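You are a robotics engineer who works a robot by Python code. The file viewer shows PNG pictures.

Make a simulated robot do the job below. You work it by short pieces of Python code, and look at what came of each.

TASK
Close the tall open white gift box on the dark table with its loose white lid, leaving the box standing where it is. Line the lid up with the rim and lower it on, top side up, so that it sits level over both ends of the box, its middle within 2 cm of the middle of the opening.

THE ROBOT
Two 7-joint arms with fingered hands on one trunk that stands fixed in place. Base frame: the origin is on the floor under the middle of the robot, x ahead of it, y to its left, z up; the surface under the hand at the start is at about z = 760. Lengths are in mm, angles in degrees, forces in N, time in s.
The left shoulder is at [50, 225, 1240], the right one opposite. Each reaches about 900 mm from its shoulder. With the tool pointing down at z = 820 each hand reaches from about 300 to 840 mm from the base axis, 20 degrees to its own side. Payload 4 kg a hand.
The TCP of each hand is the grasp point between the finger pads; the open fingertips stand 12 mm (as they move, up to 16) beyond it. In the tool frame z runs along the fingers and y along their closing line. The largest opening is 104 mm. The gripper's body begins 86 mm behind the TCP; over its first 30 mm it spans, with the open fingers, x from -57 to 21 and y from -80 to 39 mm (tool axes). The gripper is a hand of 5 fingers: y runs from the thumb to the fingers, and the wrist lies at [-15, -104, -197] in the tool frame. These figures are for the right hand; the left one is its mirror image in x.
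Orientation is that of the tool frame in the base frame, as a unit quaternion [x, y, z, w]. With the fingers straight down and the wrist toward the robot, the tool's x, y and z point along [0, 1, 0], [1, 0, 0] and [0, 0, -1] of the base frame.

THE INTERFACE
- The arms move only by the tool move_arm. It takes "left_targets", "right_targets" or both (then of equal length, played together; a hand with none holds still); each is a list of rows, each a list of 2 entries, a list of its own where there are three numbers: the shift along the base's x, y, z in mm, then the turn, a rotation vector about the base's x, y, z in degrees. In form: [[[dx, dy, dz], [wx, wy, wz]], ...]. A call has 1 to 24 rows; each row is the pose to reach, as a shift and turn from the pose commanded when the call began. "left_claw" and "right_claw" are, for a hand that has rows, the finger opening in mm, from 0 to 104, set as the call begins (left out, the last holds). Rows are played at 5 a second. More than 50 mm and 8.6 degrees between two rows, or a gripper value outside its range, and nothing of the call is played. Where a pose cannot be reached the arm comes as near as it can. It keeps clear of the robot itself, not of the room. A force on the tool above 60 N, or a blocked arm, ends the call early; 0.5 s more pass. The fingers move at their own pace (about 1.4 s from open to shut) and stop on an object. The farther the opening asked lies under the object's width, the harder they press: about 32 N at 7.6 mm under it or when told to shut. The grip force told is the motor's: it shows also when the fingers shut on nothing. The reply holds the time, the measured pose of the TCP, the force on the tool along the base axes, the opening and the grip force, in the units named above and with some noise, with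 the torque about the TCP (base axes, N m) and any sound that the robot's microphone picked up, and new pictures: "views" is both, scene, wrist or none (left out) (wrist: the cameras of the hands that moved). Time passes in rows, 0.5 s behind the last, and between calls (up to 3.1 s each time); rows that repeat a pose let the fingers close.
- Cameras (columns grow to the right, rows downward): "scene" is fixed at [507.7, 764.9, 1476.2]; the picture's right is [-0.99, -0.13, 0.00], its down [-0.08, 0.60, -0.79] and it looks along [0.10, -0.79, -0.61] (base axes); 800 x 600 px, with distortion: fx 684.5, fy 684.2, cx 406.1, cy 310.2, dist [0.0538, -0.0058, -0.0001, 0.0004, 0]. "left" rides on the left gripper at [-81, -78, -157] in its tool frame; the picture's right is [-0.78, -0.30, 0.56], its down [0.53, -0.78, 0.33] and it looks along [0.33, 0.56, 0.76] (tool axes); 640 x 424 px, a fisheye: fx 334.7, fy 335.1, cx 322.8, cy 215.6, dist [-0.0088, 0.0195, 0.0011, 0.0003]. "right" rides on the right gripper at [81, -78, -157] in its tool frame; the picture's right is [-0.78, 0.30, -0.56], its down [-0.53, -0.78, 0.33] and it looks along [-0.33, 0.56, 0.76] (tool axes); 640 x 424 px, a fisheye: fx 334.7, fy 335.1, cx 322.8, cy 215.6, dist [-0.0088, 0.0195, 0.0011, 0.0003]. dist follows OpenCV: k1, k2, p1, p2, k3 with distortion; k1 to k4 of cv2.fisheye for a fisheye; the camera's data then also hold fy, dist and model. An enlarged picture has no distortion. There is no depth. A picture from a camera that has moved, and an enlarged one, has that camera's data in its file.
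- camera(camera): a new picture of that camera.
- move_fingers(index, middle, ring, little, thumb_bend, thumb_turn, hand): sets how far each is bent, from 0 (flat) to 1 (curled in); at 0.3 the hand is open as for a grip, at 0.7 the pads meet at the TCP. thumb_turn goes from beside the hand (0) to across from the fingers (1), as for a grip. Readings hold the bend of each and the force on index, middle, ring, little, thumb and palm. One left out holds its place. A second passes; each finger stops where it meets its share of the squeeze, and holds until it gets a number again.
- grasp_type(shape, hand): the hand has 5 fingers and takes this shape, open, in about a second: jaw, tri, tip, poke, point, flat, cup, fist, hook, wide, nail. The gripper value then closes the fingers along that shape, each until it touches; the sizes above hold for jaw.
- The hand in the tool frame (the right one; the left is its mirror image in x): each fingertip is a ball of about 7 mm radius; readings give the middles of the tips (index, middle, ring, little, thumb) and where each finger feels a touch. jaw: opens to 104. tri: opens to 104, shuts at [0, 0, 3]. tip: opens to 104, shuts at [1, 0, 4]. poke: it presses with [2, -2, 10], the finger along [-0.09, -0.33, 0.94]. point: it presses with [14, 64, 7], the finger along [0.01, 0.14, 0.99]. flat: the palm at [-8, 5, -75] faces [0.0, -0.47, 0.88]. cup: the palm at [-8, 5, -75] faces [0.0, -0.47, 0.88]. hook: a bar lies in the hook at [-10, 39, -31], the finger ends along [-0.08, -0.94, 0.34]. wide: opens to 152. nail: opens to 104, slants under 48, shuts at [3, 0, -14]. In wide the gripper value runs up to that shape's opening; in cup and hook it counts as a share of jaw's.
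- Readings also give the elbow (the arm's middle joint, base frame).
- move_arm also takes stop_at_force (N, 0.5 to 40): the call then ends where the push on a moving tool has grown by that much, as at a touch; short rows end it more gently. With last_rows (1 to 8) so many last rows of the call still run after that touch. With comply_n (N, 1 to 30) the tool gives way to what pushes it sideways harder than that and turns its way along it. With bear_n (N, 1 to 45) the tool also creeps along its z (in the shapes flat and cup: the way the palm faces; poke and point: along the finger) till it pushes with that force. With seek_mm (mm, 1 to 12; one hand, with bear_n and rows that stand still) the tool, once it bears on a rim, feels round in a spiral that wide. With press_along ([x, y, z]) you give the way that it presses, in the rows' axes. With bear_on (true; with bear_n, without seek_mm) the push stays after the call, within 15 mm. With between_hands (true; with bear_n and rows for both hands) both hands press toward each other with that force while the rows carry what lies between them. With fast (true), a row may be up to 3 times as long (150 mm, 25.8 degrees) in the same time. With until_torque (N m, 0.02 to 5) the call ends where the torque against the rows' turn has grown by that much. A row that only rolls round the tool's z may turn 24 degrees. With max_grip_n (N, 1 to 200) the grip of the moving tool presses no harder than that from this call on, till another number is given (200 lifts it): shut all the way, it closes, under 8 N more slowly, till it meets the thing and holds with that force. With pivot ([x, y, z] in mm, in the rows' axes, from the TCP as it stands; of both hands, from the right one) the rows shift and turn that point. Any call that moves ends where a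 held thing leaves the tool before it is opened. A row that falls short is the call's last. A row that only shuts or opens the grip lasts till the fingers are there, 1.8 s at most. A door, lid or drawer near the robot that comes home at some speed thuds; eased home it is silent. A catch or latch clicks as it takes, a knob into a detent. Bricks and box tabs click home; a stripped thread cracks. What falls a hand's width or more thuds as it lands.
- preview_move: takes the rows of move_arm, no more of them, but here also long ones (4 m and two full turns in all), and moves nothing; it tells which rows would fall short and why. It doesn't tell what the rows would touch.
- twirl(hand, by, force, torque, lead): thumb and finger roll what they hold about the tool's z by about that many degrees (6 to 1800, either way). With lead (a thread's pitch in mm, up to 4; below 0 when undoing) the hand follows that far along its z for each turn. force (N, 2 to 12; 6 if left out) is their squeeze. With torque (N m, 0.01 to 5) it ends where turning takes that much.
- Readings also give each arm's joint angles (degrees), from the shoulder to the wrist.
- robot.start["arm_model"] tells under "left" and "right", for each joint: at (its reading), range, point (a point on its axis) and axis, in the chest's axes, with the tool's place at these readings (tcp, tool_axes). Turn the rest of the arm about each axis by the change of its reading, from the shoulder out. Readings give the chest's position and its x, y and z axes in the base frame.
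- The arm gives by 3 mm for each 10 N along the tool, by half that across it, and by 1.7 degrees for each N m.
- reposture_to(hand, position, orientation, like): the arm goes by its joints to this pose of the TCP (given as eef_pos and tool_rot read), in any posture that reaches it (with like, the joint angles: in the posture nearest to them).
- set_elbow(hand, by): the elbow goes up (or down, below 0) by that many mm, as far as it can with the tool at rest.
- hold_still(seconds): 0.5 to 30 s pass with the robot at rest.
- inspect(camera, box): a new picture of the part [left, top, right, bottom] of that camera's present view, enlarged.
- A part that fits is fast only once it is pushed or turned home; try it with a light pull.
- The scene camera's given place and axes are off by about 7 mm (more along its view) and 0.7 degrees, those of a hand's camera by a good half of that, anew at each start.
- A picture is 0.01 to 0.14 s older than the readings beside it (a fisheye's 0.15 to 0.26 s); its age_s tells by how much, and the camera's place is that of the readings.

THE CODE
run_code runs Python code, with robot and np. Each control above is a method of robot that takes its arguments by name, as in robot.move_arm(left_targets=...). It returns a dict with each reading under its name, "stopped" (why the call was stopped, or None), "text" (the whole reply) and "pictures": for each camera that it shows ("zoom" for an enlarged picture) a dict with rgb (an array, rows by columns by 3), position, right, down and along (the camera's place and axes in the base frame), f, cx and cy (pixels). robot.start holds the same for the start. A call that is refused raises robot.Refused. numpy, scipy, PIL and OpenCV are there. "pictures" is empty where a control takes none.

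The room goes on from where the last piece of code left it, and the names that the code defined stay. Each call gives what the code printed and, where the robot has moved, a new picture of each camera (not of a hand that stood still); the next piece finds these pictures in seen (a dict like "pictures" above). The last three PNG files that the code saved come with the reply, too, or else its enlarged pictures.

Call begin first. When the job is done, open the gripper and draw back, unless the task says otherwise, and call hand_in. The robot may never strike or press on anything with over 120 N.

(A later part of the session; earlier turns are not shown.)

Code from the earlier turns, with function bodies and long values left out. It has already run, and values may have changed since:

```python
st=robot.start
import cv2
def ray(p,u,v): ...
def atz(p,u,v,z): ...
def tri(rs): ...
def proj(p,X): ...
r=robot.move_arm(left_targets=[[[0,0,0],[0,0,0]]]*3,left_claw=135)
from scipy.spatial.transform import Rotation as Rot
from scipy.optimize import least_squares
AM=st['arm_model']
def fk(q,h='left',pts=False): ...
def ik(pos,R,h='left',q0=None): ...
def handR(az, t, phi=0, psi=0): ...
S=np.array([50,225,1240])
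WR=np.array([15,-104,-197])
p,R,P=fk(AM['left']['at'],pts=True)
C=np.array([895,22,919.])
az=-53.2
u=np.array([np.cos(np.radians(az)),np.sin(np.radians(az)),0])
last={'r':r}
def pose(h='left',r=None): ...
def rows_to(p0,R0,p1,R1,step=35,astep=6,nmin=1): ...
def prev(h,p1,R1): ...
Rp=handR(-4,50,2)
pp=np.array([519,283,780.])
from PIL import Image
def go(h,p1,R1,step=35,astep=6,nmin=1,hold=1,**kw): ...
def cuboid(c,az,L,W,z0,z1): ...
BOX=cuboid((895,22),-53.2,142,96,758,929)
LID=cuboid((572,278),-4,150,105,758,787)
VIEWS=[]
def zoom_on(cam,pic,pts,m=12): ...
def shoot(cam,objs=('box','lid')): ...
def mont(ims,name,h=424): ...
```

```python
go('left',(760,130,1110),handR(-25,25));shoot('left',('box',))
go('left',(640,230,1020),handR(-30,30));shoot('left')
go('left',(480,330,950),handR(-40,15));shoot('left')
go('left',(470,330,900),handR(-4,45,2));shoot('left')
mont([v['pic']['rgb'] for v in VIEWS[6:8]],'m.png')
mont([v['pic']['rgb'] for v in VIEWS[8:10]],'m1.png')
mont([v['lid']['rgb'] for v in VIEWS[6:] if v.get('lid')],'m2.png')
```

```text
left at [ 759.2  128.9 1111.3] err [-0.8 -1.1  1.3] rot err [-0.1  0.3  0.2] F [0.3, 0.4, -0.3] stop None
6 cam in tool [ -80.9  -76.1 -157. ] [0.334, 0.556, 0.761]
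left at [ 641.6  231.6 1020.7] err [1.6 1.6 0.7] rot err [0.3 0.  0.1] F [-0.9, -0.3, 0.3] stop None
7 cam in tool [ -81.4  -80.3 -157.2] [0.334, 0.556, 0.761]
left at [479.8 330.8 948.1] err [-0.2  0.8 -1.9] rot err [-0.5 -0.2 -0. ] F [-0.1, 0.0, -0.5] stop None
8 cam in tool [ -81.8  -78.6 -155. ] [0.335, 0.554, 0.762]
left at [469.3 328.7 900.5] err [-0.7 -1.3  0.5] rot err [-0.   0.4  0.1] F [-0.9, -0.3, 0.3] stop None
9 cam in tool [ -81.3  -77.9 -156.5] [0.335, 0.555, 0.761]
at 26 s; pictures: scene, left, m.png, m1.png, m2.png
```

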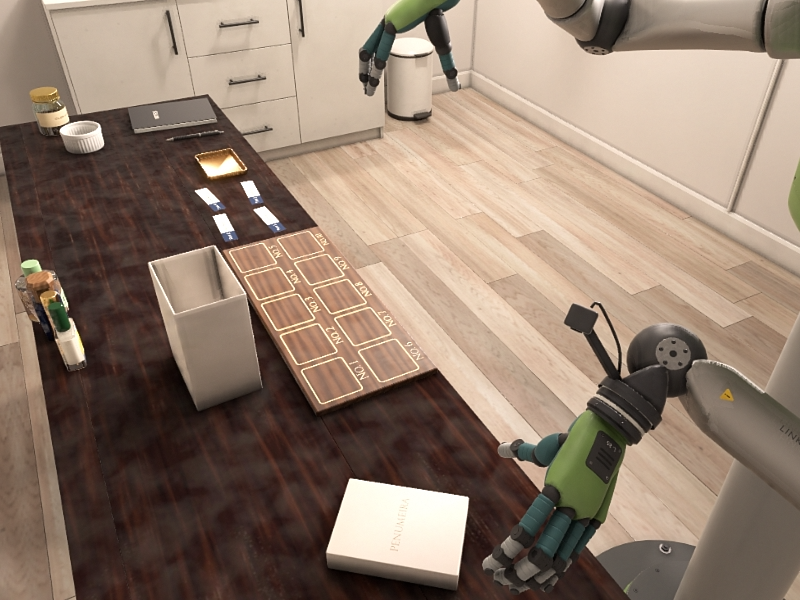

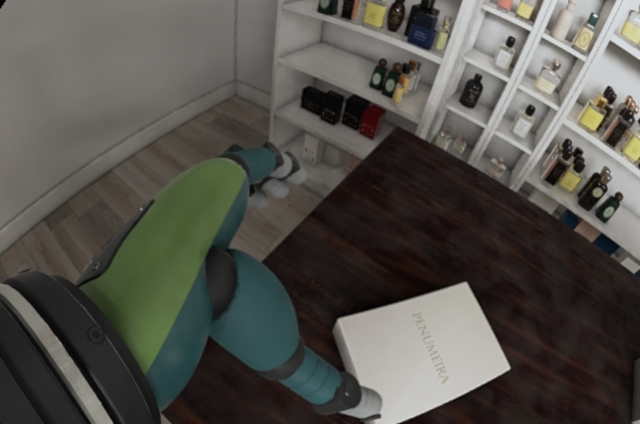

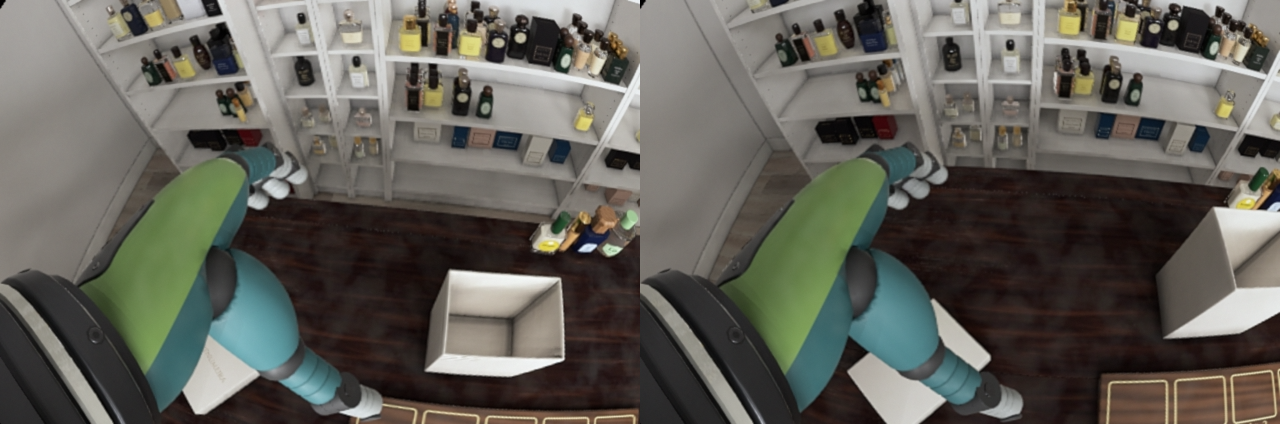

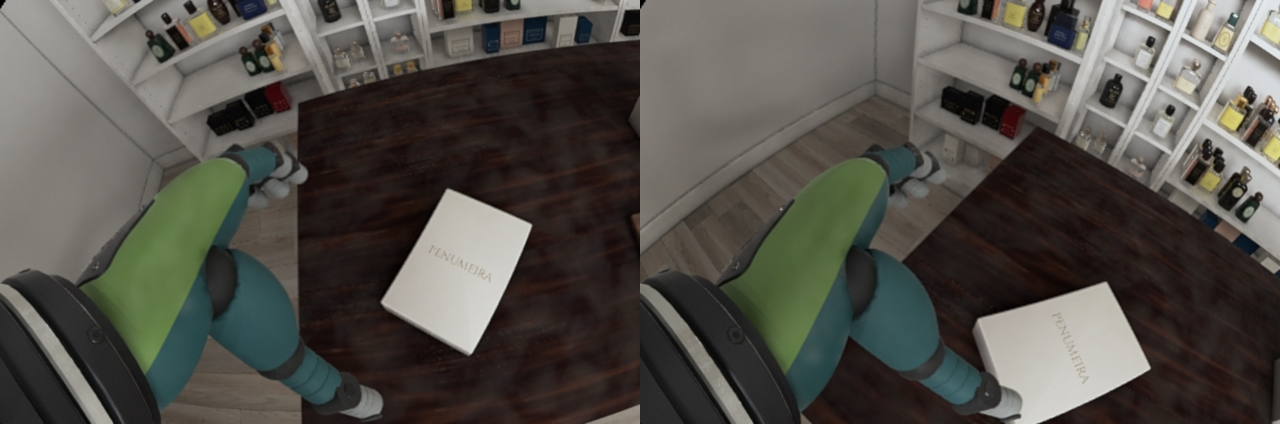

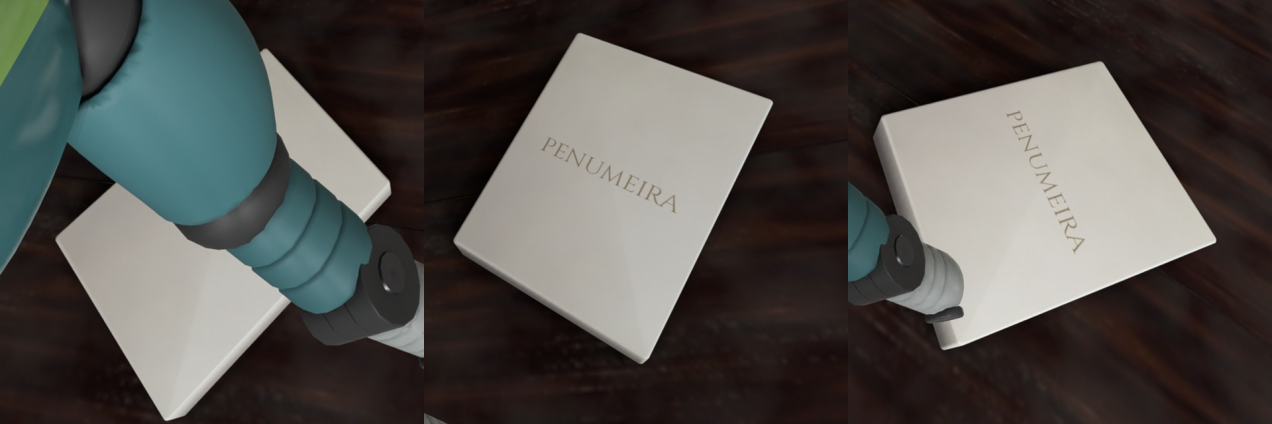

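```python
CT={'right':(np.array([81,-78,-157.]),np.array([[-0.78,0.30,-0.56],[-0.53,-0.78,0.33],[-0.33,0.56,0.76]]).T),
    'left':(np.array([-81,-78,-157.]),np.array([[-0.78,-0.30,0.56],[0.53,-0.78,0.33],[0.33,0.56,0.76]]).T)}
def campose(h,cp,tgt,px,roll):
    t,Rc=CT[h];Rc=Rot.from_matrix(Rc).as_matrix()
    a=np.array([px[0]-322.8,px[1]-215.6])/335;th=np.linalg.norm(a);dc=np.r_[np.sin(th)*a/th,np.cos(th)]
    d=np.array(tgt,float)-cp;d/=np.linalg.norm(d)
    Rw=Rot.align_vectors([d,[0,0,-1]],[dc,[0,1,0]],weights=[1e4,1])[0].as_matrix()
    Rw=Rot.from_rotvec(d*np.radians(roll)).as_matrix()@Rw
    R=Rw@Rc.T;return np.array(cp)-R@t,R
for cp in ((560,-230,960),(600,-200,950)):
  for roll in (-60,-30,0,30,60,90):
    p1,R1=campose('right',np.array(cp,float),(895,22,915),(170,200),roll)
    q,e,ea=ik(p1,R1,'right');P=fk(q,'right',True)[2]
    print(cp,roll,'tcp',p1,'q',q,round(e,1),'elbow',P[3],'wrist',P[5],'rot',round(np.degrees(Rot.from_matrix(R1@pose('right')[1].T).magnitude())))
```

```text
(560, -230, 960) -60 tcp [ 745.8 -188.1  991.9] q [ 51.5  41.3 -64.4  69.1  23.6  24.4  11.8] 0.0 elbow [ 270.3 -442.5 1075.5] wrist [ 571.7 -328.3 1001.7] rot 75
(560, -230, 960) -30 tcp [ 750.7 -202.8  946.3] q [ 48.1  37.9 -63.1  61.5  32.2  26.4  30.7] 0.0 elbow [ 269.7 -426.1 1055. ] wrist [ 571.6 -336.6  954.3] rot 63
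(560, -230, 960) 0 tcp [ 740.5 -197.6  899.5] q [ 43.7  35.  -61.6  58.4  40.9  24.   48.4] 0.0 elbow [ 262.  -411.3 1031.9] wrist [ 556.9 -325.   910. ] rot 62
(560, -230, 960) 30 tcp [ 718.  -174.   864.2] q [ 38.   33.  -58.2  61.4  51.6  17.4  62.1] 0.0 elbow [ 244.9 -401.1 1007.7] wrist [ 531.6 -296.6  880.6] rot 73
(560, -230, 960) 60 tcp [ 689.2 -138.3  849.6] q [ 29.3  29.7 -47.8  69.1  68.4   5.5  64.6] 0.0 elbow [ 214.1 -385.4  974.9] wrist [ 502.4 -258.9  874.1] rot 92
(560, -230, 960) 90 tcp [ 661.8 -100.1  859.8] q [ 12.9   3.6  -5.   78.8  56.1 -29.   65.4] 0.0 elbow [ 147.5 -245.   903.8] wrist [ 477.2 -222.1  892.1] rot 115
(600, -200, 950) -60 tcp [ 785.5 -158.3  984. ] q [ 55.9  32.4 -67.5  56.4  22.8  28.2  12.7] 0.0 elbow [ 307.1 -397.1 1075.1] wrist [ 611.3 -298.6  991.1] rot 76
(600, -200, 950) -30 tcp [ 790.8 -172.6  938.4] q [ 53.4  28.4 -66.9  46.7  30.5  31.   33.5] 0.0 elbow [ 309.  -375.2 1057.6] wrist [ 611.7 -306.6  943.6] rot 64
(600, -200, 950) 0 tcp [ 781.1 -167.1  891.6] q [ 49.9  25.2 -66.3  42.4  37.9  29.   53.5] 0.0 elbow [ 303.6 -357.2 1037.2] wrist [ 597.5 -294.6  899.3] rot 63
(600, -200, 950) 30 tcp [ 758.9 -143.2  856.1] q [ 45.2  24.  -64.4  46.1  47.4  22.1  69.6] 0.0 elbow [ 288.2 -351.  1015.7] wrist [ 572.4 -266.   869.9] rot 74
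(600, -200, 950) 60 tcp [ 730.3 -107.4  841.6] q [ 39.   23.7 -58.6  55.4  61.7  11.4  77.5] 0.0 elbow [ 264.2 -350.   992.2] wrist [ 543.3 -228.3  863.3] rot 93
(600, -200, 950) 90 tcp [702.8 -69.3 851.8] q [ 20.8   2.8 -10.5  66.6  61.8 -22.4  61.4] 0.0 elbow [ 192.8 -238.2  920.1] wrist [ 517.8 -191.6  881.3] rot 115
at 26 s; pictures: none, as the robot has not moved
```

```python
p1,R1=campose('right',np.array([590,-170,1130.]),(895,22,880),(170,200),-30);print(p1)
go('right',p1,R1);shoot('right',('box',))
p1,R1=campose('right',np.array([560,-230,960.]),(895,22,900),(170,200),-30);print(p1)
go('right',p1,R1);shoot('right',('box',))
mont([v['box']['rgb'] for v in VIEWS[10:]],'m2.png',640)
```

```text
[ 759.3 -173.2 1037.1]
right at [ 759.6 -173.8 1035.8] err [ 0.3 -0.6 -1.3] rot err [-0.  -0.1 -0.2] F [-0.4, 0.1, -0.6] stop None
10 cam in tool [  80.2  -78.6 -158.9] [-0.337, 0.554, 0.761]
[ 750.2 -203.1  940.4]
right at [ 748.7 -203.3  941.9] err [-1.5 -0.2  1.5] rot err [ 0.1 -0.   0.1] F [-0.4, -0.9, 0.4] stop None
11 cam in tool [  82.1  -75.8 -157.8] [-0.337, 0.555, 0.761]
at 31 s; pictures: scene, right, m2.png
```

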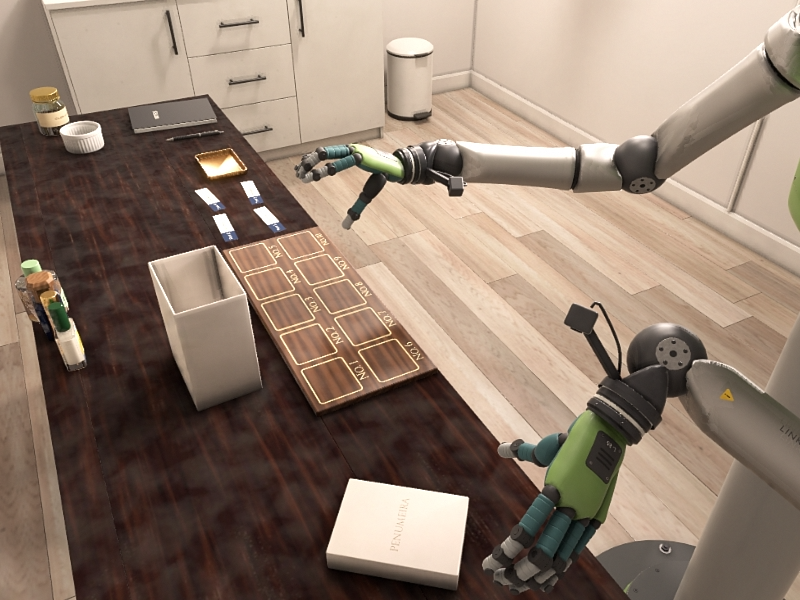

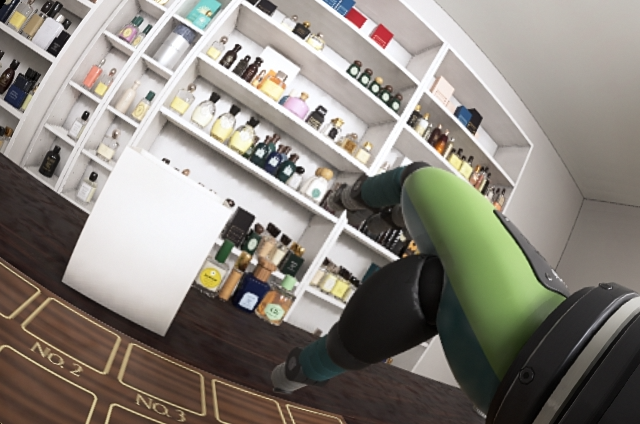

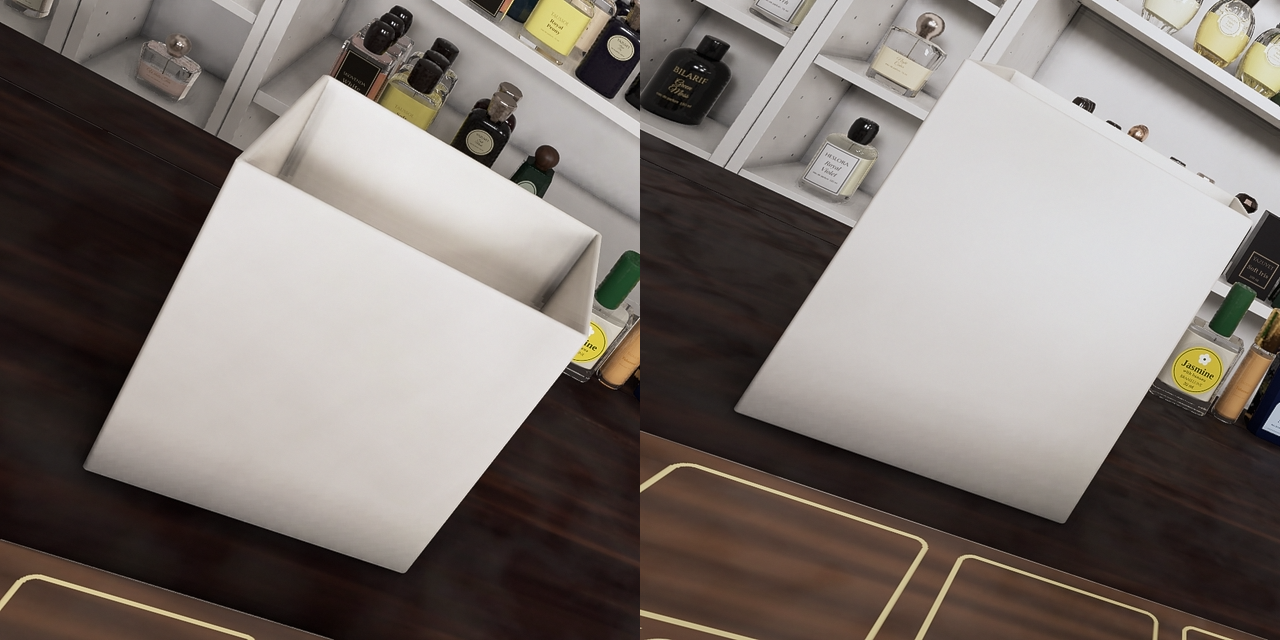

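```python
from scipy.ndimage import map_coordinates,gaussian_filter
from scipy.spatial import ConvexHull
def corr(p,c):
    Rc=np.stack([p['right'],p['down'],p['along']],1);Rc=Rot.from_matrix(Rc).as_matrix()
    R2=Rc@Rot.from_rotvec(np.radians(c[3:6])).as_matrix()
    q=dict(p);q['position']=np.array(p['position'])+Rc@c[:3];q['right'],q['down'],q['along']=R2.T
    return q
def unpack(x):
    return dict(box=cuboid(x[0:2],x[2],x[3],x[4],x[12],x[5]),lid=cuboid(x[6:8],x[8],x[9],x[10],x[12],x[11])),dict(left=x[13:19],right=x[19:25],scene=x[25:31])
def find_edges(p,V,rng,dark=0.62,edges=None,n=25):
    im=p['rgb'].astype(float);g=gaussian_filter(im.min(2),0.7);q=proj(p,V);H,W=g.shape
    hv=list(ConvexHull(q).vertices);cen=q.mean(0);out=[]
    for a,b in (edges or zip(hv,hv[1:]+hv[:1])):
        d=q[b]-q[a];L=np.linalg.norm(d)
        if L<25: continue
        d/=L;nn=np.array([d[1],-d[0]]);nn*=np.sign(nn@(q[a]-cen))
        for s in np.linspace(.1,.9,max(4,min(n,int(L/12)))):
            c=q[a]+d*L*s;ts=np.arange(-rng-5,rng+5.01,.25);P=c+ts[:,None]*nn
            if P.min()<2 or P[:,0].max()>W-3 or P[:,1].max()>H-3: continue
            v=np.mean([map_coordinates(g,[(P+k*d)[:,1],(P+k*d)[:,0]],order=1) for k in (-2,-1,0,1,2)],0)
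            gr=-np.gradient(v);i=20+np.argmax(gr[20:-20])
            vin=v[i-14:i-6].mean();vout=v[i+6:i+14].mean()
            if vin<70 or vout>dark*vin: continue
            pin=P[i-12].round().astype(int);col=im[pin[1],pin[0]]
            if col.min()<0.62*col.max(): continue
            w=np.clip(gr[i-6:i+7],0,None);t=(w*ts[i-6:i+7]).sum()/w.sum()
            out.append((a,b,c+t*nn))
    return out
def eres(p,V,E):
    if not E: return np.zeros(0)
    q=proj(p,V);a=q[[e[0] for e in E]];b=q[[e[1] for e in E]];m=np.array([e[2] for e in E])
    d=b-a;d/=np.linalg.norm(d,axis=1)[:,None]
    dist=np.linalg.norm(V.mean(0)-p['position'])
    return ((m-a)[:,0]*d[:,1]-(m-a)[:,1]*d[:,0])*dist/p['f']
OBS=[(i,v['cam'],n,v[n]) for i,v in enumerate(VIEWS) for n in ('box','lid') if v.get(n) is not None]
x=np.r_[895,22,-53.2,142,96,929,572,278,-4,150,105,787,758,np.zeros(18)]
sig=np.r_[[2.5]*3,[.25]*3,[2.5]*3,[.25]*3,[5,5,8],[.45]*3]
for it,rmm in enumerate((10,6,3,2,1.5)):
    M,Cc=unpack(x)
    EE=[find_edges(corr(p,Cc[c]),M[n],max(3,rmm*p['f']/np.linalg.norm(M[n].mean(0)-p['position']))) for i,c,n,p in OBS]
    def f(x):
        M,Cc=unpack(x)
        return np.concatenate([eres(corr(p,Cc[c]),M[n],E)/1.0 for (i,c,n,p),E in zip(OBS,EE)]+[x[13:]/sig])
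    s=least_squares(f,x,loss='soft_l1',f_scale=.5);x=s.x
    print(it,np.round(x[:13],1),np.median(abs(s.fun)))
M,Cc=unpack(x);print({k:np.round(v,2).tolist() for k,v in Cc.items()})
ims=[]
for (i,c,n,p),E in zip(OBS,EE):
    r_=eres(corr(p,Cc[c]),M[n],E);print(i,c,n,len(E),round(float(np.median(abs(r_))),2) if len(E) else None)
def draw(p,Vs,E=None):
    im=p['rgb'].copy()
    for V,col in zip(Vs,[(255,0,0),(0,160,255)]):
        q=proj(p,V)
        for a,b in [(0,1),(1,2),(2,3),(3,0),(4,5),(5,6),(6,7),(7,4),(0,4),(1,5),(2,6),(3,7)]:
            cv2.line(im,tuple((q[a]*16).astype(int)),tuple((q[b]*16).astype(int)),col,1,cv2.LINE_AA,4)
    for e in E or []: cv2.circle(im,tuple(e[2].round().astype(int)),2,(0,255,0),-1)
    return im
ims=[draw(corr(p,Cc[c]),[M[n]],E) for (i,c,n,p),E in zip(OBS,EE)]
key=[(i,n) for i,c,n,p in OBS]
mont([ims[key.index(k)] for k in [(4,'box'),(6,'box'),(11,'box')]],'m.png',600)
mont([ims[key.index(k)] for k in [(2,'lid'),(8,'lid'),(9,'lid')]],'m2.png',600)
X0=x.copy()
```

```text
0 [886.9  20.2 -54.  140.7  96.8 935.8 570.1 279.6  -4.3 150.2 105.9 790.7
 761.7] 0.3298002623044722
1 [886.2  20.2 -53.9 140.2  96.5 937.  570.2 279.7  -4.2 150.  105.8 790.7
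 761.8] 0.39787135333434875
2 [886.2  20.1 -53.9 140.2  96.5 937.  570.2 279.7  -4.2 150.  105.8 790.9
 761.9] 0.37407217879345905
3 [886.8  19.9 -53.9 140.   96.9 936.  570.2 279.7  -4.2 150.  105.9 790.8
 761.8] 0.36848263541726967
4 [886.9  19.9 -53.9 139.9  97.  935.7 570.2 279.8  -4.2 150.  105.8 790.8
 761.8] 0.36237629450821324
{'left': [-2.82, 1.55, -1.64, 0.25, -0.06, -0.25], 'right': [-0.25, -0.51, -2.46, -0.11, 0.07, 0.37], 'scene': [-1.21, -7.86, -0.28, -0.22, 0.59, 0.21]}
0 left box 59 0.13
0 left lid 93 0.21
1 right box 103 0.1
2 scene box 99 0.1
2 scene lid 83 0.05
3 left box 42 0.16
3 left lid 100 0.23
4 left box 77 0.96
4 left lid 36 1.36
5 left box 93 0.92
6 left box 94 0.6
7 left box 66 1.03
7 left lid 70 0.33
8 left lid 100 0.28
9 left lid 87 0.36
10 right box 101 0.58
11 right box 73 1.38
at 31 s; pictures: m.png, m2.png
```

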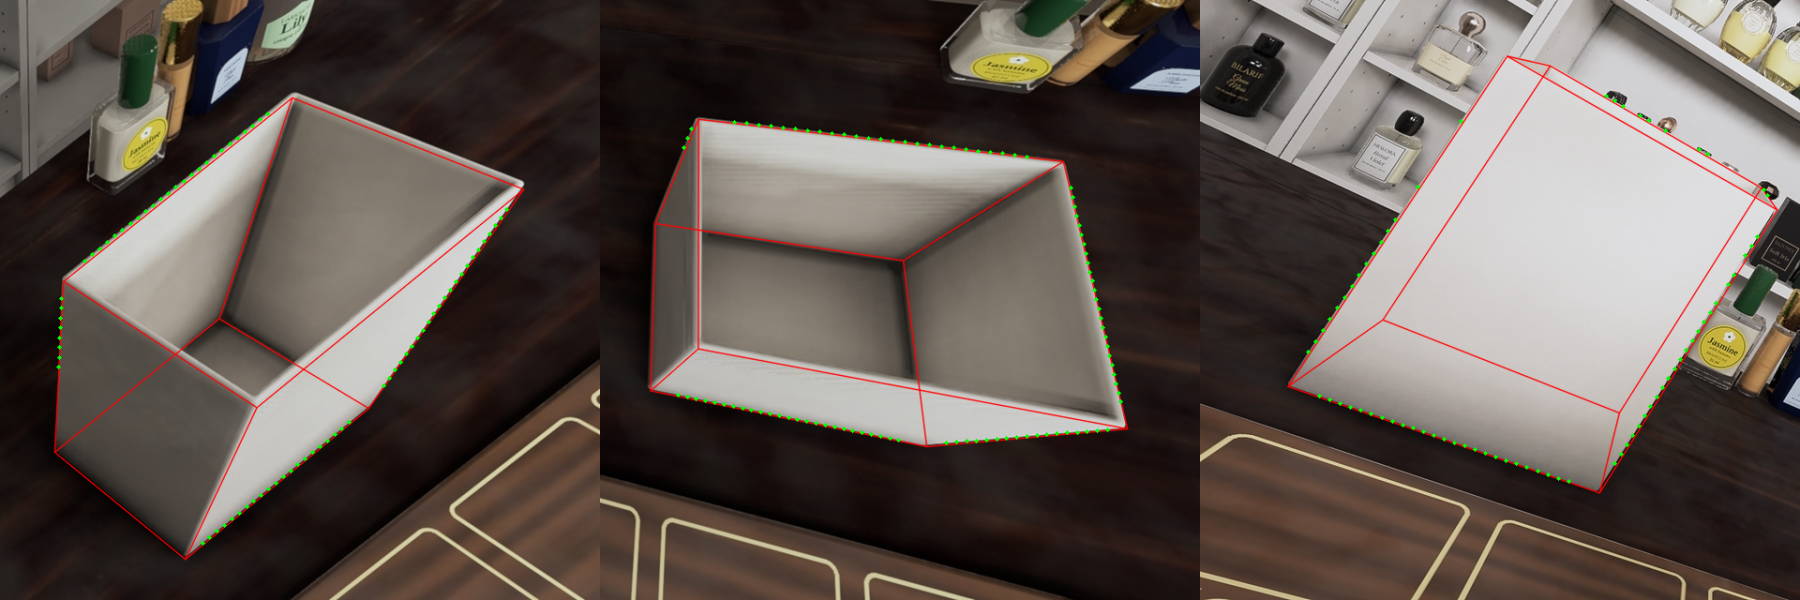

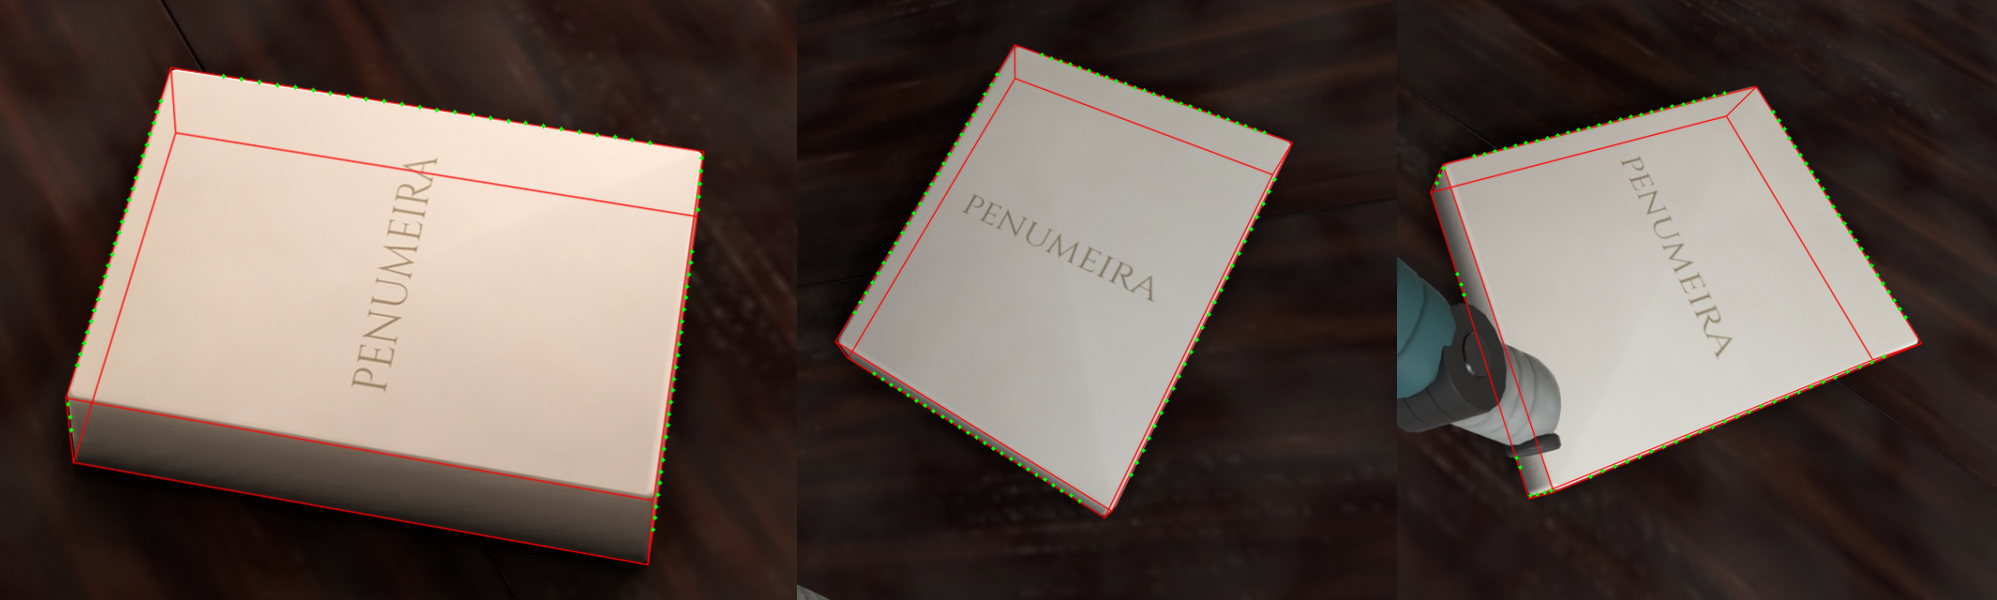

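```python
NV=len(VIEWS)
x=np.r_[X0,np.zeros(6*NV)]
sv=np.tile([1,1,1,.12,.12,.12],NV)
def cc(x,i,c): return unpack(x)[1][c]+(x[31+6*i:37+6*i] if c!='scene' else 0)
for it,rmm in enumerate((4,3,2)):
    M,Cc=unpack(x)
    EE=[find_edges(corr(p,cc(x,i,c)),M[n],max(3,rmm*p['f']/np.linalg.norm(M[n].mean(0)-p['position'])),n=12) for i,c,n,p in OBS]
    def f(x):
        M,Cc=unpack(x)
        return np.concatenate([eres(corr(p,Cc[c]+(x[31+6*i:37+6*i] if c!='scene' else 0)),M[n],E)/0.5 for (i,c,n,p),E in zip(OBS,EE)]+[x[13:31]/sig,x[31:]/sv])
    s=least_squares(f,x,loss='soft_l1',f_scale=1.,max_nfev=12);x=s.x
    print(it,np.round(x[:13],1),np.median(abs(s.fun))*.5)
M,Cc=unpack(x);print({k:np.round(v,2).tolist() for k,v in Cc.items()})
cov=np.linalg.inv(s.jac.T@s.jac);print('sd',np.round(np.sqrt(np.diag(cov))[:13],2).tolist())
for i,v in enumerate(VIEWS):
    c=v['cam']
    if c=='scene':continue
    pc=corr(v['pic'],cc(x,i,c));p,R=pose(c,v['r']);pf,Rf=fk(v['r'][c+'_joint angles'],c)
    print(i,np.round(x[31+6*i:37+6*i],2).tolist(),'vs tcp',R.T@(pc['position']-p),'vs fk',Rf.T@(pc['position']-pf))
X1=x.copy()
```

```text
0 [886.8  20.5 -53.9 140.2  96.6 936.5 570.4 279.7  -4.1 149.9 105.8 790.4
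 761.8] 0.09214389427281093
1 [886.8  21.8 -53.9 140.1  96.2 936.3 571.2 280.4  -4.1 149.7 105.8 789.9
 761.5] 0.06092918391125396
2 [886.9  21.8 -53.9 140.1  96.2 936.5 571.3 280.4  -4.1 149.8 105.8 789.8
 761.7] 0.05985386633788903
{'left': [-2.28, 0.72, 0.33, 0.16, -0.11, -0.28], 'right': [-0.16, -3.92, -1.5, -0.28, -0.09, 0.2], 'scene': [-3.12, -3.01, -0.38, 0.02, 0.65, 0.24]}
sd [1.31, 1.18, 0.12, 0.43, 0.29, 1.42, 0.95, 1.01, 0.12, 0.46, 0.32, 1.67, 1.75]
0 [-0.54, -0.09, 0.37, 0.05, 0.07, -0.03] vs tcp [ -79.4  -76.9 -156.2] vs fk [ -79.4  -76.8 -156.3]
1 [-0.19, -0.75, -0.34, -0.03, 0.03, 0.06] vs tcp [  83.6  -77.6 -160.4] vs fk [  83.7  -76.6 -160.7]
3 [0.11, -0.34, -0.14, -0.09, -0.02, -0.04] vs tcp [ -80.6  -77.2 -156.4] vs fk [ -80.4  -77.2 -156.6]
4 [1.1, 0.94, -0.74, -0.03, -0.27, 0.18] vs tcp [ -80.7  -79.3 -156.3] vs fk [ -80.4  -78.3 -155.7]
5 [0.41, 0.08, 0.44, 0.15, -0.0, -0.01] vs tcp [ -78.8  -77.1 -157.9] vs fk [ -78.4  -77.6 -156.9]
6 [0.21, 0.4, 0.48, -0.02, -0.0, -0.06] vs tcp [ -78.5  -75.9 -157.2] vs fk [ -78.5  -77.3 -157.4]
7 [-0.97, -0.61, 0.99, 0.03, 0.03, -0.01] vs tcp [ -78.4  -78.7 -158. ] vs fk [ -79.1  -77.9 -157.7]
8 [-0.18, -0.27, -0.43, 0.03, 0.01, 0.02] vs tcp [ -79.7  -78.2 -156.3] vs fk [ -79.6  -78.1 -156.8]
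9 [-0.4, 0.17, -1.02, -0.06, 0.01, -0.02] vs tcp [ -79.   -78.2 -158.2] vs fk [ -78.5  -78.1 -158.3]
10 [-0.35, -0.37, 0.29, 0.07, -0.04, -0.03] vs tcp [  83.3  -76.1 -161. ] vs fk [  83.2  -76.3 -159.7]
11 [0.57, 0.77, -0.17, -0.09, -0.01, 0.02] vs tcp [  84.   -74.2 -160.3] vs fk [  84.1  -74.5 -160.6]
at 31 s; pictures: none, as the robot has not moved
```

```python
C=np.array([886.9,21.8,925.]);az=-53.9;u=np.array([np.cos(np.radians(az)),np.sin(np.radians(az)),0]);w=np.cross([0,0,1],u)
for s in (40,45,50,55):
    print(s,[round(np.linalg.norm(C-s*u+handR(az,t,2,0)@WR-S)) for t in (30,35,40,45,50,55)])
def fing(**k):
    r=robot.move_fingers(hand='left',**k);last['r']=r
    print(k,'\n  gap',r['left_finger_gap'],r['left_bend'],r['left_fingertips'],r['left_finger forces'],'grip',r['left_gripper_force']);return r
fing(ring=0,little=0)
fing(index=.3,middle=.3,thumb_bend=.3)
zs=robot.inspect(camera='scene',box=[440,400,660,600])
fing(index=.4,middle=.4,thumb_bend=.4)
fing(index=.2,middle=.2,thumb_bend=.15)
r=fing(index=.2,middle=.2,thumb_bend=0)
print(r['text'])
```

```text
40 [693, 685, 679, 675, 672, 670]
45 [689, 682, 676, 671, 668, 667]
50 [685, 678, 672, 668, 665, 664]
55 [682, 675, 669, 664, 662, 660]
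{'ring': 0, 'little': 0} 
  gap 134.6 [0.21, 0.21, 0.0, 0.0, 0.01, 1.0] [[-5.5, 74.4, -7.3], [11.2, 75.7, -6.1], [31.6, 98.0, -23.6], [53.6, 78.0, -37.2], [0.1, -74.1, -7.8]] [0.0, 0.0, 0.1, 0.0, 0.0, 0.0] grip 0.1
{'index': 0.3, 'middle': 0.3, 'thumb_bend': 0.3} 
  gap 102.5 [0.3, 0.3, 0.0, 0.0, 0.33, 1.0] [[-5.9, 58.4, 2.9], [11.4, 59.3, 4.0], [31.6, 98.0, -23.6], [53.6, 78.0, -37.2], [19.4, -56.0, -1.4]] [0.0, 0.0, 0.1, 0.0, 0.0, 0.0] grip 0.1
{'index': 0.4, 'middle': 0.4, 'thumb_bend': 0.4} 
  gap 82.3 [0.39, 0.4, 0.0, 0.0, 0.32, 1.0] [[-6.0, 45.9, 4.1], [11.0, 46.0, 4.5], [31.6, 98.0, -23.6], [53.6, 78.0, -37.2], [15.2, -49.2, 1.4]] [0.1, 0.0, 0.1, 0.0, 0.0, 0.0] grip 0.1
{'index': 0.2, 'middle': 0.2, 'thumb_bend': 0.15} 
  gap 128.0 [0.2, 0.2, 0.0, 0.0, 0.2, 1.0] [[-8.5, 71.7, -4.5], [11.0, 76.2, 0.2], [31.6, 98.0, -23.6], [53.6, 78.0, -37.2], [20.6, -68.0, -6.4]] [0.0, 0.0, 0.1, 0.0, 0.1, 0.0] grip 0.0
{'index': 0.2, 'middle': 0.2, 'thumb_bend': 0} 
  gap 134.1 [0.2, 0.2, 0.0, 0.0, 0.02, 1.0] [[-7.1, 71.4, -2.9], [11.0, 76.2, 0.2], [31.6, 98.0, -23.6], [53.6, 78.0, -37.2], [20.1, -73.9, -8.5]] [0.1, 0.1, 0.1, 0.0, 0.1, 0.1] grip 0.1
time: 36.3
left_eef_pos: [469.4, 328.8, 900.6]
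left_tool_rot: [0.039, 0.924, 0.004, 0.38]
left_ft_force: [-1.5, 0.6, -0.1]
left_mean force: [-0.08, -0.05, -0.01]
left_ft_torque: [0.01, 0.0, -0.01]
left_finger_gap: 134.1
left_gripper_force: 0.1
left_shape: fingers
left_bend: [0.2, 0.2, 0.0, 0.0, 0.02, 1.0]
left_finger forces: [0.1, 0.1, 0.1, 0.0, 0.1, 0.1]
left_fingertips: [[-7.1, 71.4, -2.9], [11.0, 76.2, 0.2], [31.6, 98.0, -23.6], [53.6, 78.0, -37.2], [20.1, -73.9, -8.5]]
left_joint angles: [-4.6, 31.1, -18.6, 127.2, -25.8, -90.8, 124.7]
left_elbow: [45.4, 403.0, 935.2]
right_eef_pos: [748.8, -203.2, 942.0]
right_tool_rot: [0.424, 0.766, 0.431, 0.22]
right_ft_force: [-0.3, -0.7, -0.2]
right_mean force: [-0.08, 0.51, 0.13]
right_ft_torque: [-0.01, 0.05, 0.0]
right_finger_gap: 103.6
right_gripper_force: 0.0
right_shape: jaw
right_bend: [0.3, 0.3, 0.3, 0.3, 0.3, 0.97]
right_finger forces: [0.0, 0.0, 0.0, 0.0, 0.0, 0.0]
right_fingertips: [[6.4, 57.7, 2.6], [-10.8, 58.4, 3.9], [-28.0, 59.1, 0.0], [-43.1, 56.7, -19.6], [0.1, -59.4, 1.2]]
right_joint angles: [31.6, 19.4, -12.3, 62.3, 119.5, -31.5, -93.2]
right_elbow: [239.6, -338.8, 967.2]
chest position: [0.4, 0.5, 1239.9]
chest axes: [[1.0, 0.0, 0.0], [0.0, 1.0, 0.0], [0.0, 0.0, 1.0]]
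at 36 s; pictures: scene, 078_zoom.png
```

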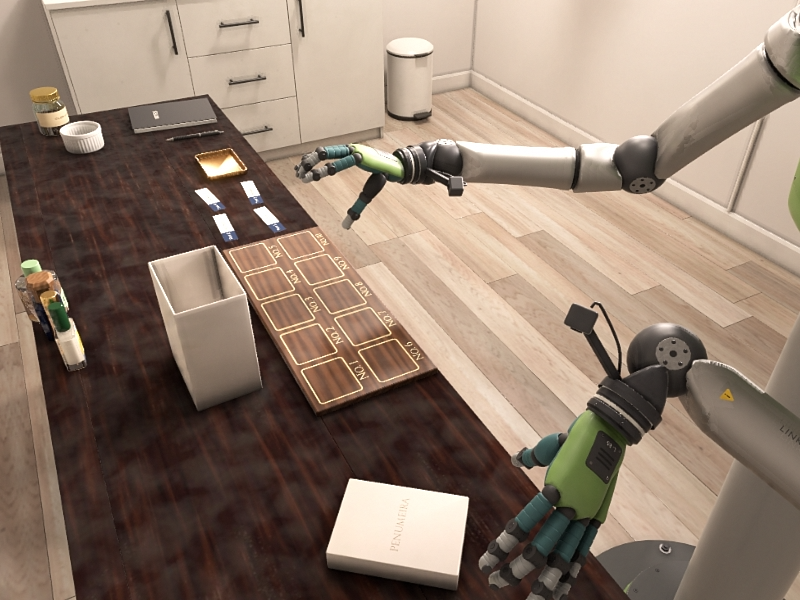

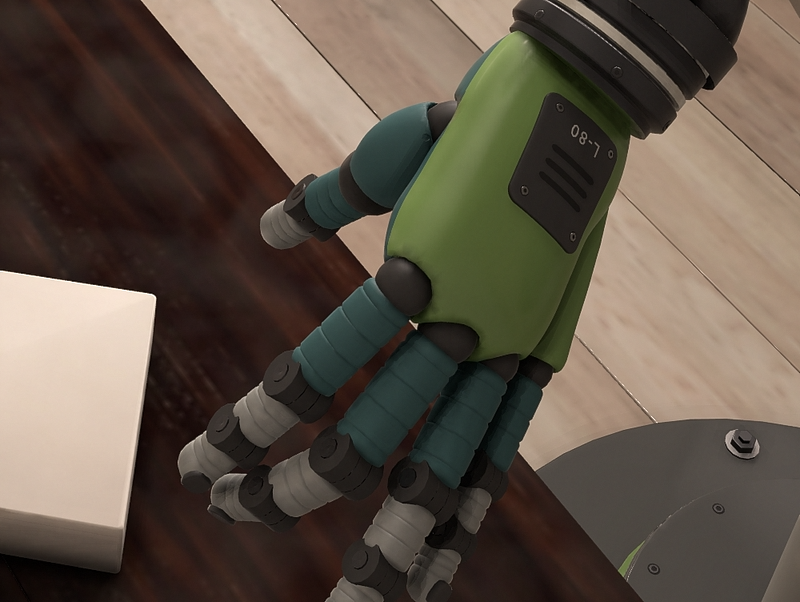

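```python
for tt in (.9,.8):
    for tb in (0,.15,.3,.45):
        fing(thumb_turn=tt,thumb_bend=tb)
```

```text
{'thumb_turn': 0.9, 'thumb_bend': 0} 
  gap 136.9 [0.2, 0.2, 0.0, 0.0, 0.06, 0.93] [[-7.1, 71.4, -2.9], [11.0, 76.2, 0.2], [31.6, 98.0, -23.6], [53.6, 78.0, -37.2], [-14.4, -78.5, -8.8]] [0.0, 0.1, 0.1, 0.0, 0.1, 0.0] grip 0.0
{'thumb_turn': 0.9, 'thumb_bend': 0.15} 
  gap 129.5 [0.2, 0.2, 0.0, 0.0, 0.22, 0.9] [[-7.1, 71.4, -2.9], [11.0, 76.2, 0.2], [31.6, 98.0, -23.6], [53.6, 78.0, -37.2], [-16.8, -71.8, -3.9]] [0.0, 0.0, 0.0, 0.0, 0.0, 0.0] grip 0.0
{'thumb_turn': 0.9, 'thumb_bend': 0.3} 
  gap 118.6 [0.2, 0.2, 0.0, 0.0, 0.25, 0.9] [[-7.1, 71.4, -2.9], [11.0, 76.2, 0.2], [31.6, 98.0, -23.6], [53.6, 78.0, -37.2], [-15.7, -61.6, 0.9]] [0.0, 0.0, 0.0, 0.0, 0.1, 0.0] grip 0.0
{'thumb_turn': 0.9, 'thumb_bend': 0.45} 
  gap 110.2 [0.2, 0.2, 0.0, 0.0, 0.33, 0.99] [[-7.1, 71.4, -2.9], [11.0, 76.2, 0.2], [31.6, 98.0, -23.6], [53.6, 78.0, -37.2], [-15.8, -52.3, 2.4]] [0.0, 0.1, 0.0, 0.0, 0.0, 0.0] grip 0.0
{'thumb_turn': 0.8, 'thumb_bend': 0} 
  gap 138.7 [0.2, 0.2, 0.0, 0.0, 0.01, 0.76] [[-7.1, 71.4, -2.9], [11.0, 76.2, 0.2], [31.6, 98.0, -23.6], [53.6, 78.0, -37.2], [-31.5, -79.8, -12.0]] [0.0, 0.0, 0.0, 0.1, 0.1, 0.0] grip 0.1
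{'thumb_turn': 0.8, 'thumb_bend': 0.15} 
  gap 131.6 [0.2, 0.2, 0.0, 0.0, 0.22, 0.79] [[-7.1, 71.4, -2.9], [11.0, 76.2, 0.2], [31.6, 98.0, -23.6], [53.6, 78.0, -37.2], [-30.9, -72.5, -7.5]] [0.1, 0.0, 0.0, 0.0, 0.1, 0.1] grip 0.0
{'thumb_turn': 0.8, 'thumb_bend': 0.3} 
  gap 119.8 [0.2, 0.2, 0.0, 0.0, 0.32, 0.83] [[-7.1, 71.4, -2.9], [11.0, 76.2, 0.2], [31.6, 98.0, -23.6], [53.6, 78.0, -37.2], [-32.0, -60.9, -2.0]] [0.0, 0.0, 0.0, 0.0, 0.0, 0.1] grip 0.0
{'thumb_turn': 0.8, 'thumb_bend': 0.45} 
  gap 111.4 [0.2, 0.2, 0.0, 0.0, 0.33, 0.9] [[-7.1, 71.4, -2.9], [11.0, 76.2, 0.2], [31.6, 98.0, -23.6], [53.6, 78.0, -37.2], [-30.9, -51.8, -1.3]] [0.0, 0.0, 0.0, 0.1, 0.0, 0.0] grip 0.1
at 44 s; pictures: scene, left
```

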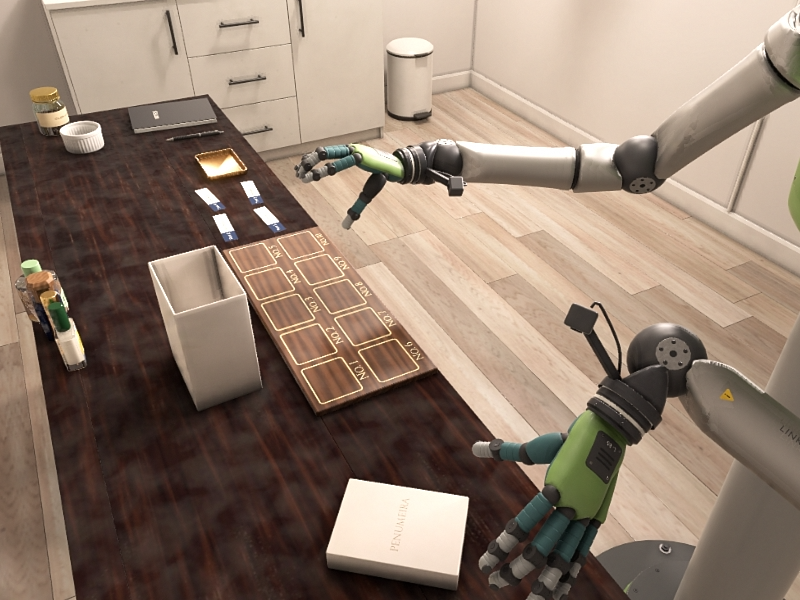

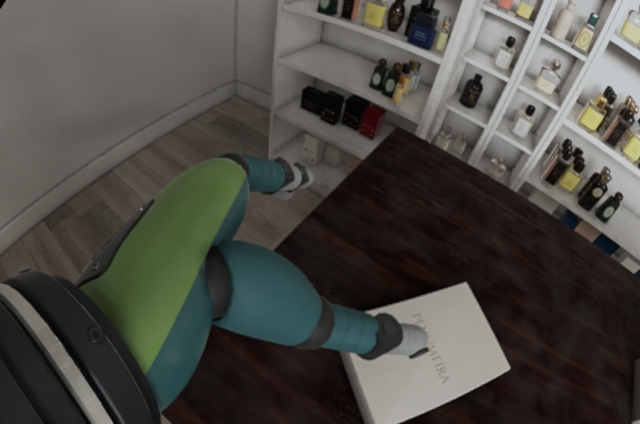

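```python
for tt in (.97,):
    for tb in (0,.15,.3,.45,.55,0):
        fing(thumb_turn=tt,thumb_bend=tb)
```

```text
{'thumb_turn': 0.97, 'thumb_bend': 0} 
  gap 135.9 [0.2, 0.2, 0.0, 0.0, 0.02, 0.93] [[-7.1, 71.4, -2.9], [11.0, 76.2, 0.2], [31.6, 98.0, -23.6], [53.6, 78.0, -37.2], [-5.6, -79.2, -7.4]] [0.1, 0.1, 0.1, 0.0, 0.0, 0.0] grip 0.0
{'thumb_turn': 0.97, 'thumb_bend': 0.15} 
  gap 128.8 [0.2, 0.2, 0.0, 0.0, 0.2, 0.97] [[-7.1, 71.4, -2.9], [11.0, 76.2, 0.2], [31.6, 98.0, -23.6], [53.6, 78.0, -37.2], [-5.0, -72.3, -4.4]] [0.0, 0.0, 0.0, 0.1, 0.0, 0.0] grip 0.0
{'thumb_turn': 0.97, 'thumb_bend': 0.3} 
  gap 116.7 [0.2, 0.2, 0.0, 0.0, 0.33, 0.99] [[-7.1, 71.4, -2.9], [11.0, 76.2, 0.2], [31.6, 98.0, -23.6], [53.6, 78.0, -37.2], [-3.9, -60.9, 0.8]] [0.0, 0.0, 0.0, 0.1, 0.1, 0.0] grip 0.1
{'thumb_turn': 0.97, 'thumb_bend': 0.45} 
  gap 107.4 [0.2, 0.2, 0.0, 0.0, 0.08, 1.0] [[-7.1, 71.4, -2.9], [11.0, 76.2, 0.2], [31.6, 98.0, -23.6], [53.6, 78.0, -37.2], [-5.2, -50.1, 2.2]] [0.0, 0.0, 0.0, 0.0, 0.1, 0.0] grip 0.2
{'thumb_turn': 0.97, 'thumb_bend': 0.55} 
  gap 92.4 [0.2, 0.2, 0.0, 0.0, 0.33, 1.0] [[-7.1, 71.4, -2.9], [11.0, 76.2, 0.2], [31.6, 98.0, -23.6], [53.6, 78.0, -37.2], [-6.9, -34.8, 4.6]] [0.0, 0.0, 0.0, 0.1, 0.0, 0.1] grip 0.0
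{'thumb_turn': 0.97, 'thumb_bend': 0} 
  gap 135.6 [0.2, 0.2, 0.0, 0.0, 0.04, 0.96] [[-7.1, 71.4, -2.9], [11.0, 76.2, 0.2], [31.6, 98.0, -23.6], [53.6, 78.0, -37.2], [-6.5, -79.0, -7.5]] [0.0, 0.0, 0.1, 0.1, 0.0, 0.1] grip 0.1
at 50 s; pictures: scene, left
```

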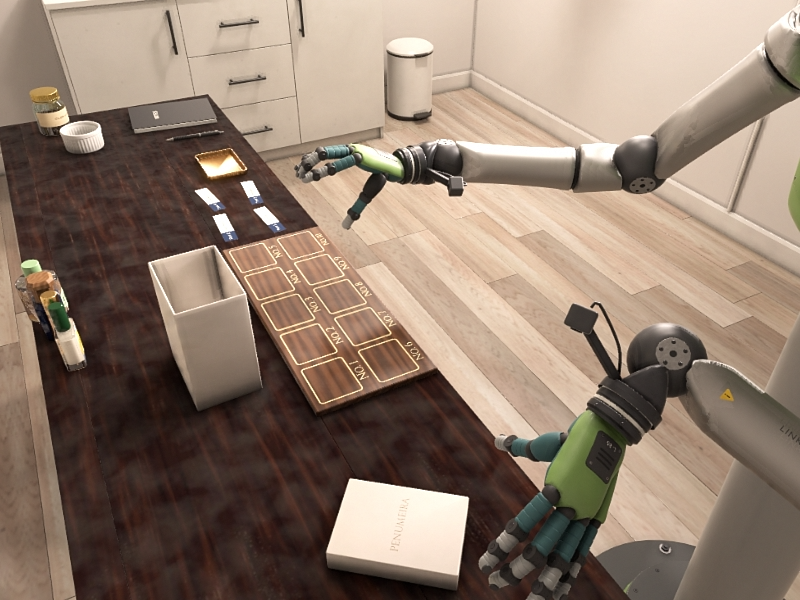

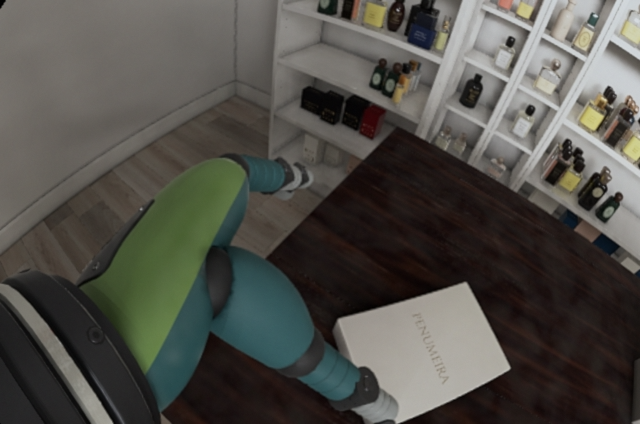

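```python
fing(thumb_turn=1.0,thumb_bend=.3,index=.3,middle=.3)
tipsC=np.array(last['r']['left_fingertips'])
fing(thumb_turn=1.0,thumb_bend=0,index=.2,middle=.2)
tipsO=np.array(last['r']['left_fingertips'])
for t,phi in ((42,0),(42,2),(45,2)):
    R1=handR(0,t,phi);print(t,phi,'closed\n',tipsC@R1.T,'\nopen\n',tipsO@R1.T)
```

```text
{'thumb_turn': 1.0, 'thumb_bend': 0.3, 'index': 0.3, 'middle': 0.3} 
  gap 102.5 [0.31, 0.3, 0.0, 0.0, 0.27, 0.97] [[-6.4, 57.4, 2.7], [10.2, 59.5, 4.3], [31.6, 98.0, -23.6], [53.6, 78.0, -37.2], [-0.8, -60.0, 1.7]] [0.1, 0.0, 0.1, 0.0, 0.0, 0.0] grip 0.0
{'thumb_turn': 1.0, 'thumb_bend': 0, 'index': 0.2, 'middle': 0.2} 
  gap 131.9 [0.2, 0.2, 0.0, 0.0, 0.11, 0.94] [[-8.1, 71.4, -3.5], [10.9, 76.9, 0.1], [31.6, 98.0, -23.6], [53.6, 78.0, -37.2], [-3.1, -74.7, -4.4]] [0.0, 0.0, 0.1, 0.1, 0.0, 0.0] grip 0.0
42 0 closed
 [[  6.6  57.4   2.3]
 [ -4.7  59.5 -10. ]
 [-39.3  98.   -3.6]
 [-64.7  78.   -8.2]
 [  1.7 -60.   -0.7]] 
open
 [[  3.7  71.4   8. ]
 [ -8.   76.9  -7.4]
 [-39.3  98.   -3.6]
 [-64.7  78.   -8.2]
 [ -0.6 -74.7   5.3]]
42 2 closed
 [[  6.6  57.3   4.3]
 [ -4.7  59.8  -7.9]
 [-39.3  98.1  -0.2]
 [-64.7  78.2  -5.5]
 [  1.7 -59.9  -2.8]] 
open
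 [[  3.7  71.1  10.5]
 [ -8.   77.1  -4.7]
 [-39.3  98.1  -0.2]
 [-64.7  78.2  -5.5]
 [ -0.6 -74.8   2.7]]
45 2 closed
 [[  6.4  57.3   4.6]
 [ -4.2  59.8  -8.2]
 [-39.   98.1  -2.2]
 [-64.2  78.4  -8.9]
 [  1.8 -59.9  -2.7]] 
open
 [[  3.3  71.1  10.7]
 [ -7.6  77.1  -5.1]
 [-39.   98.1  -2.2]
 [-64.2  78.4  -8.9]
 [ -0.9 -74.8   2.7]]
at 52 s; pictures: scene, left
```

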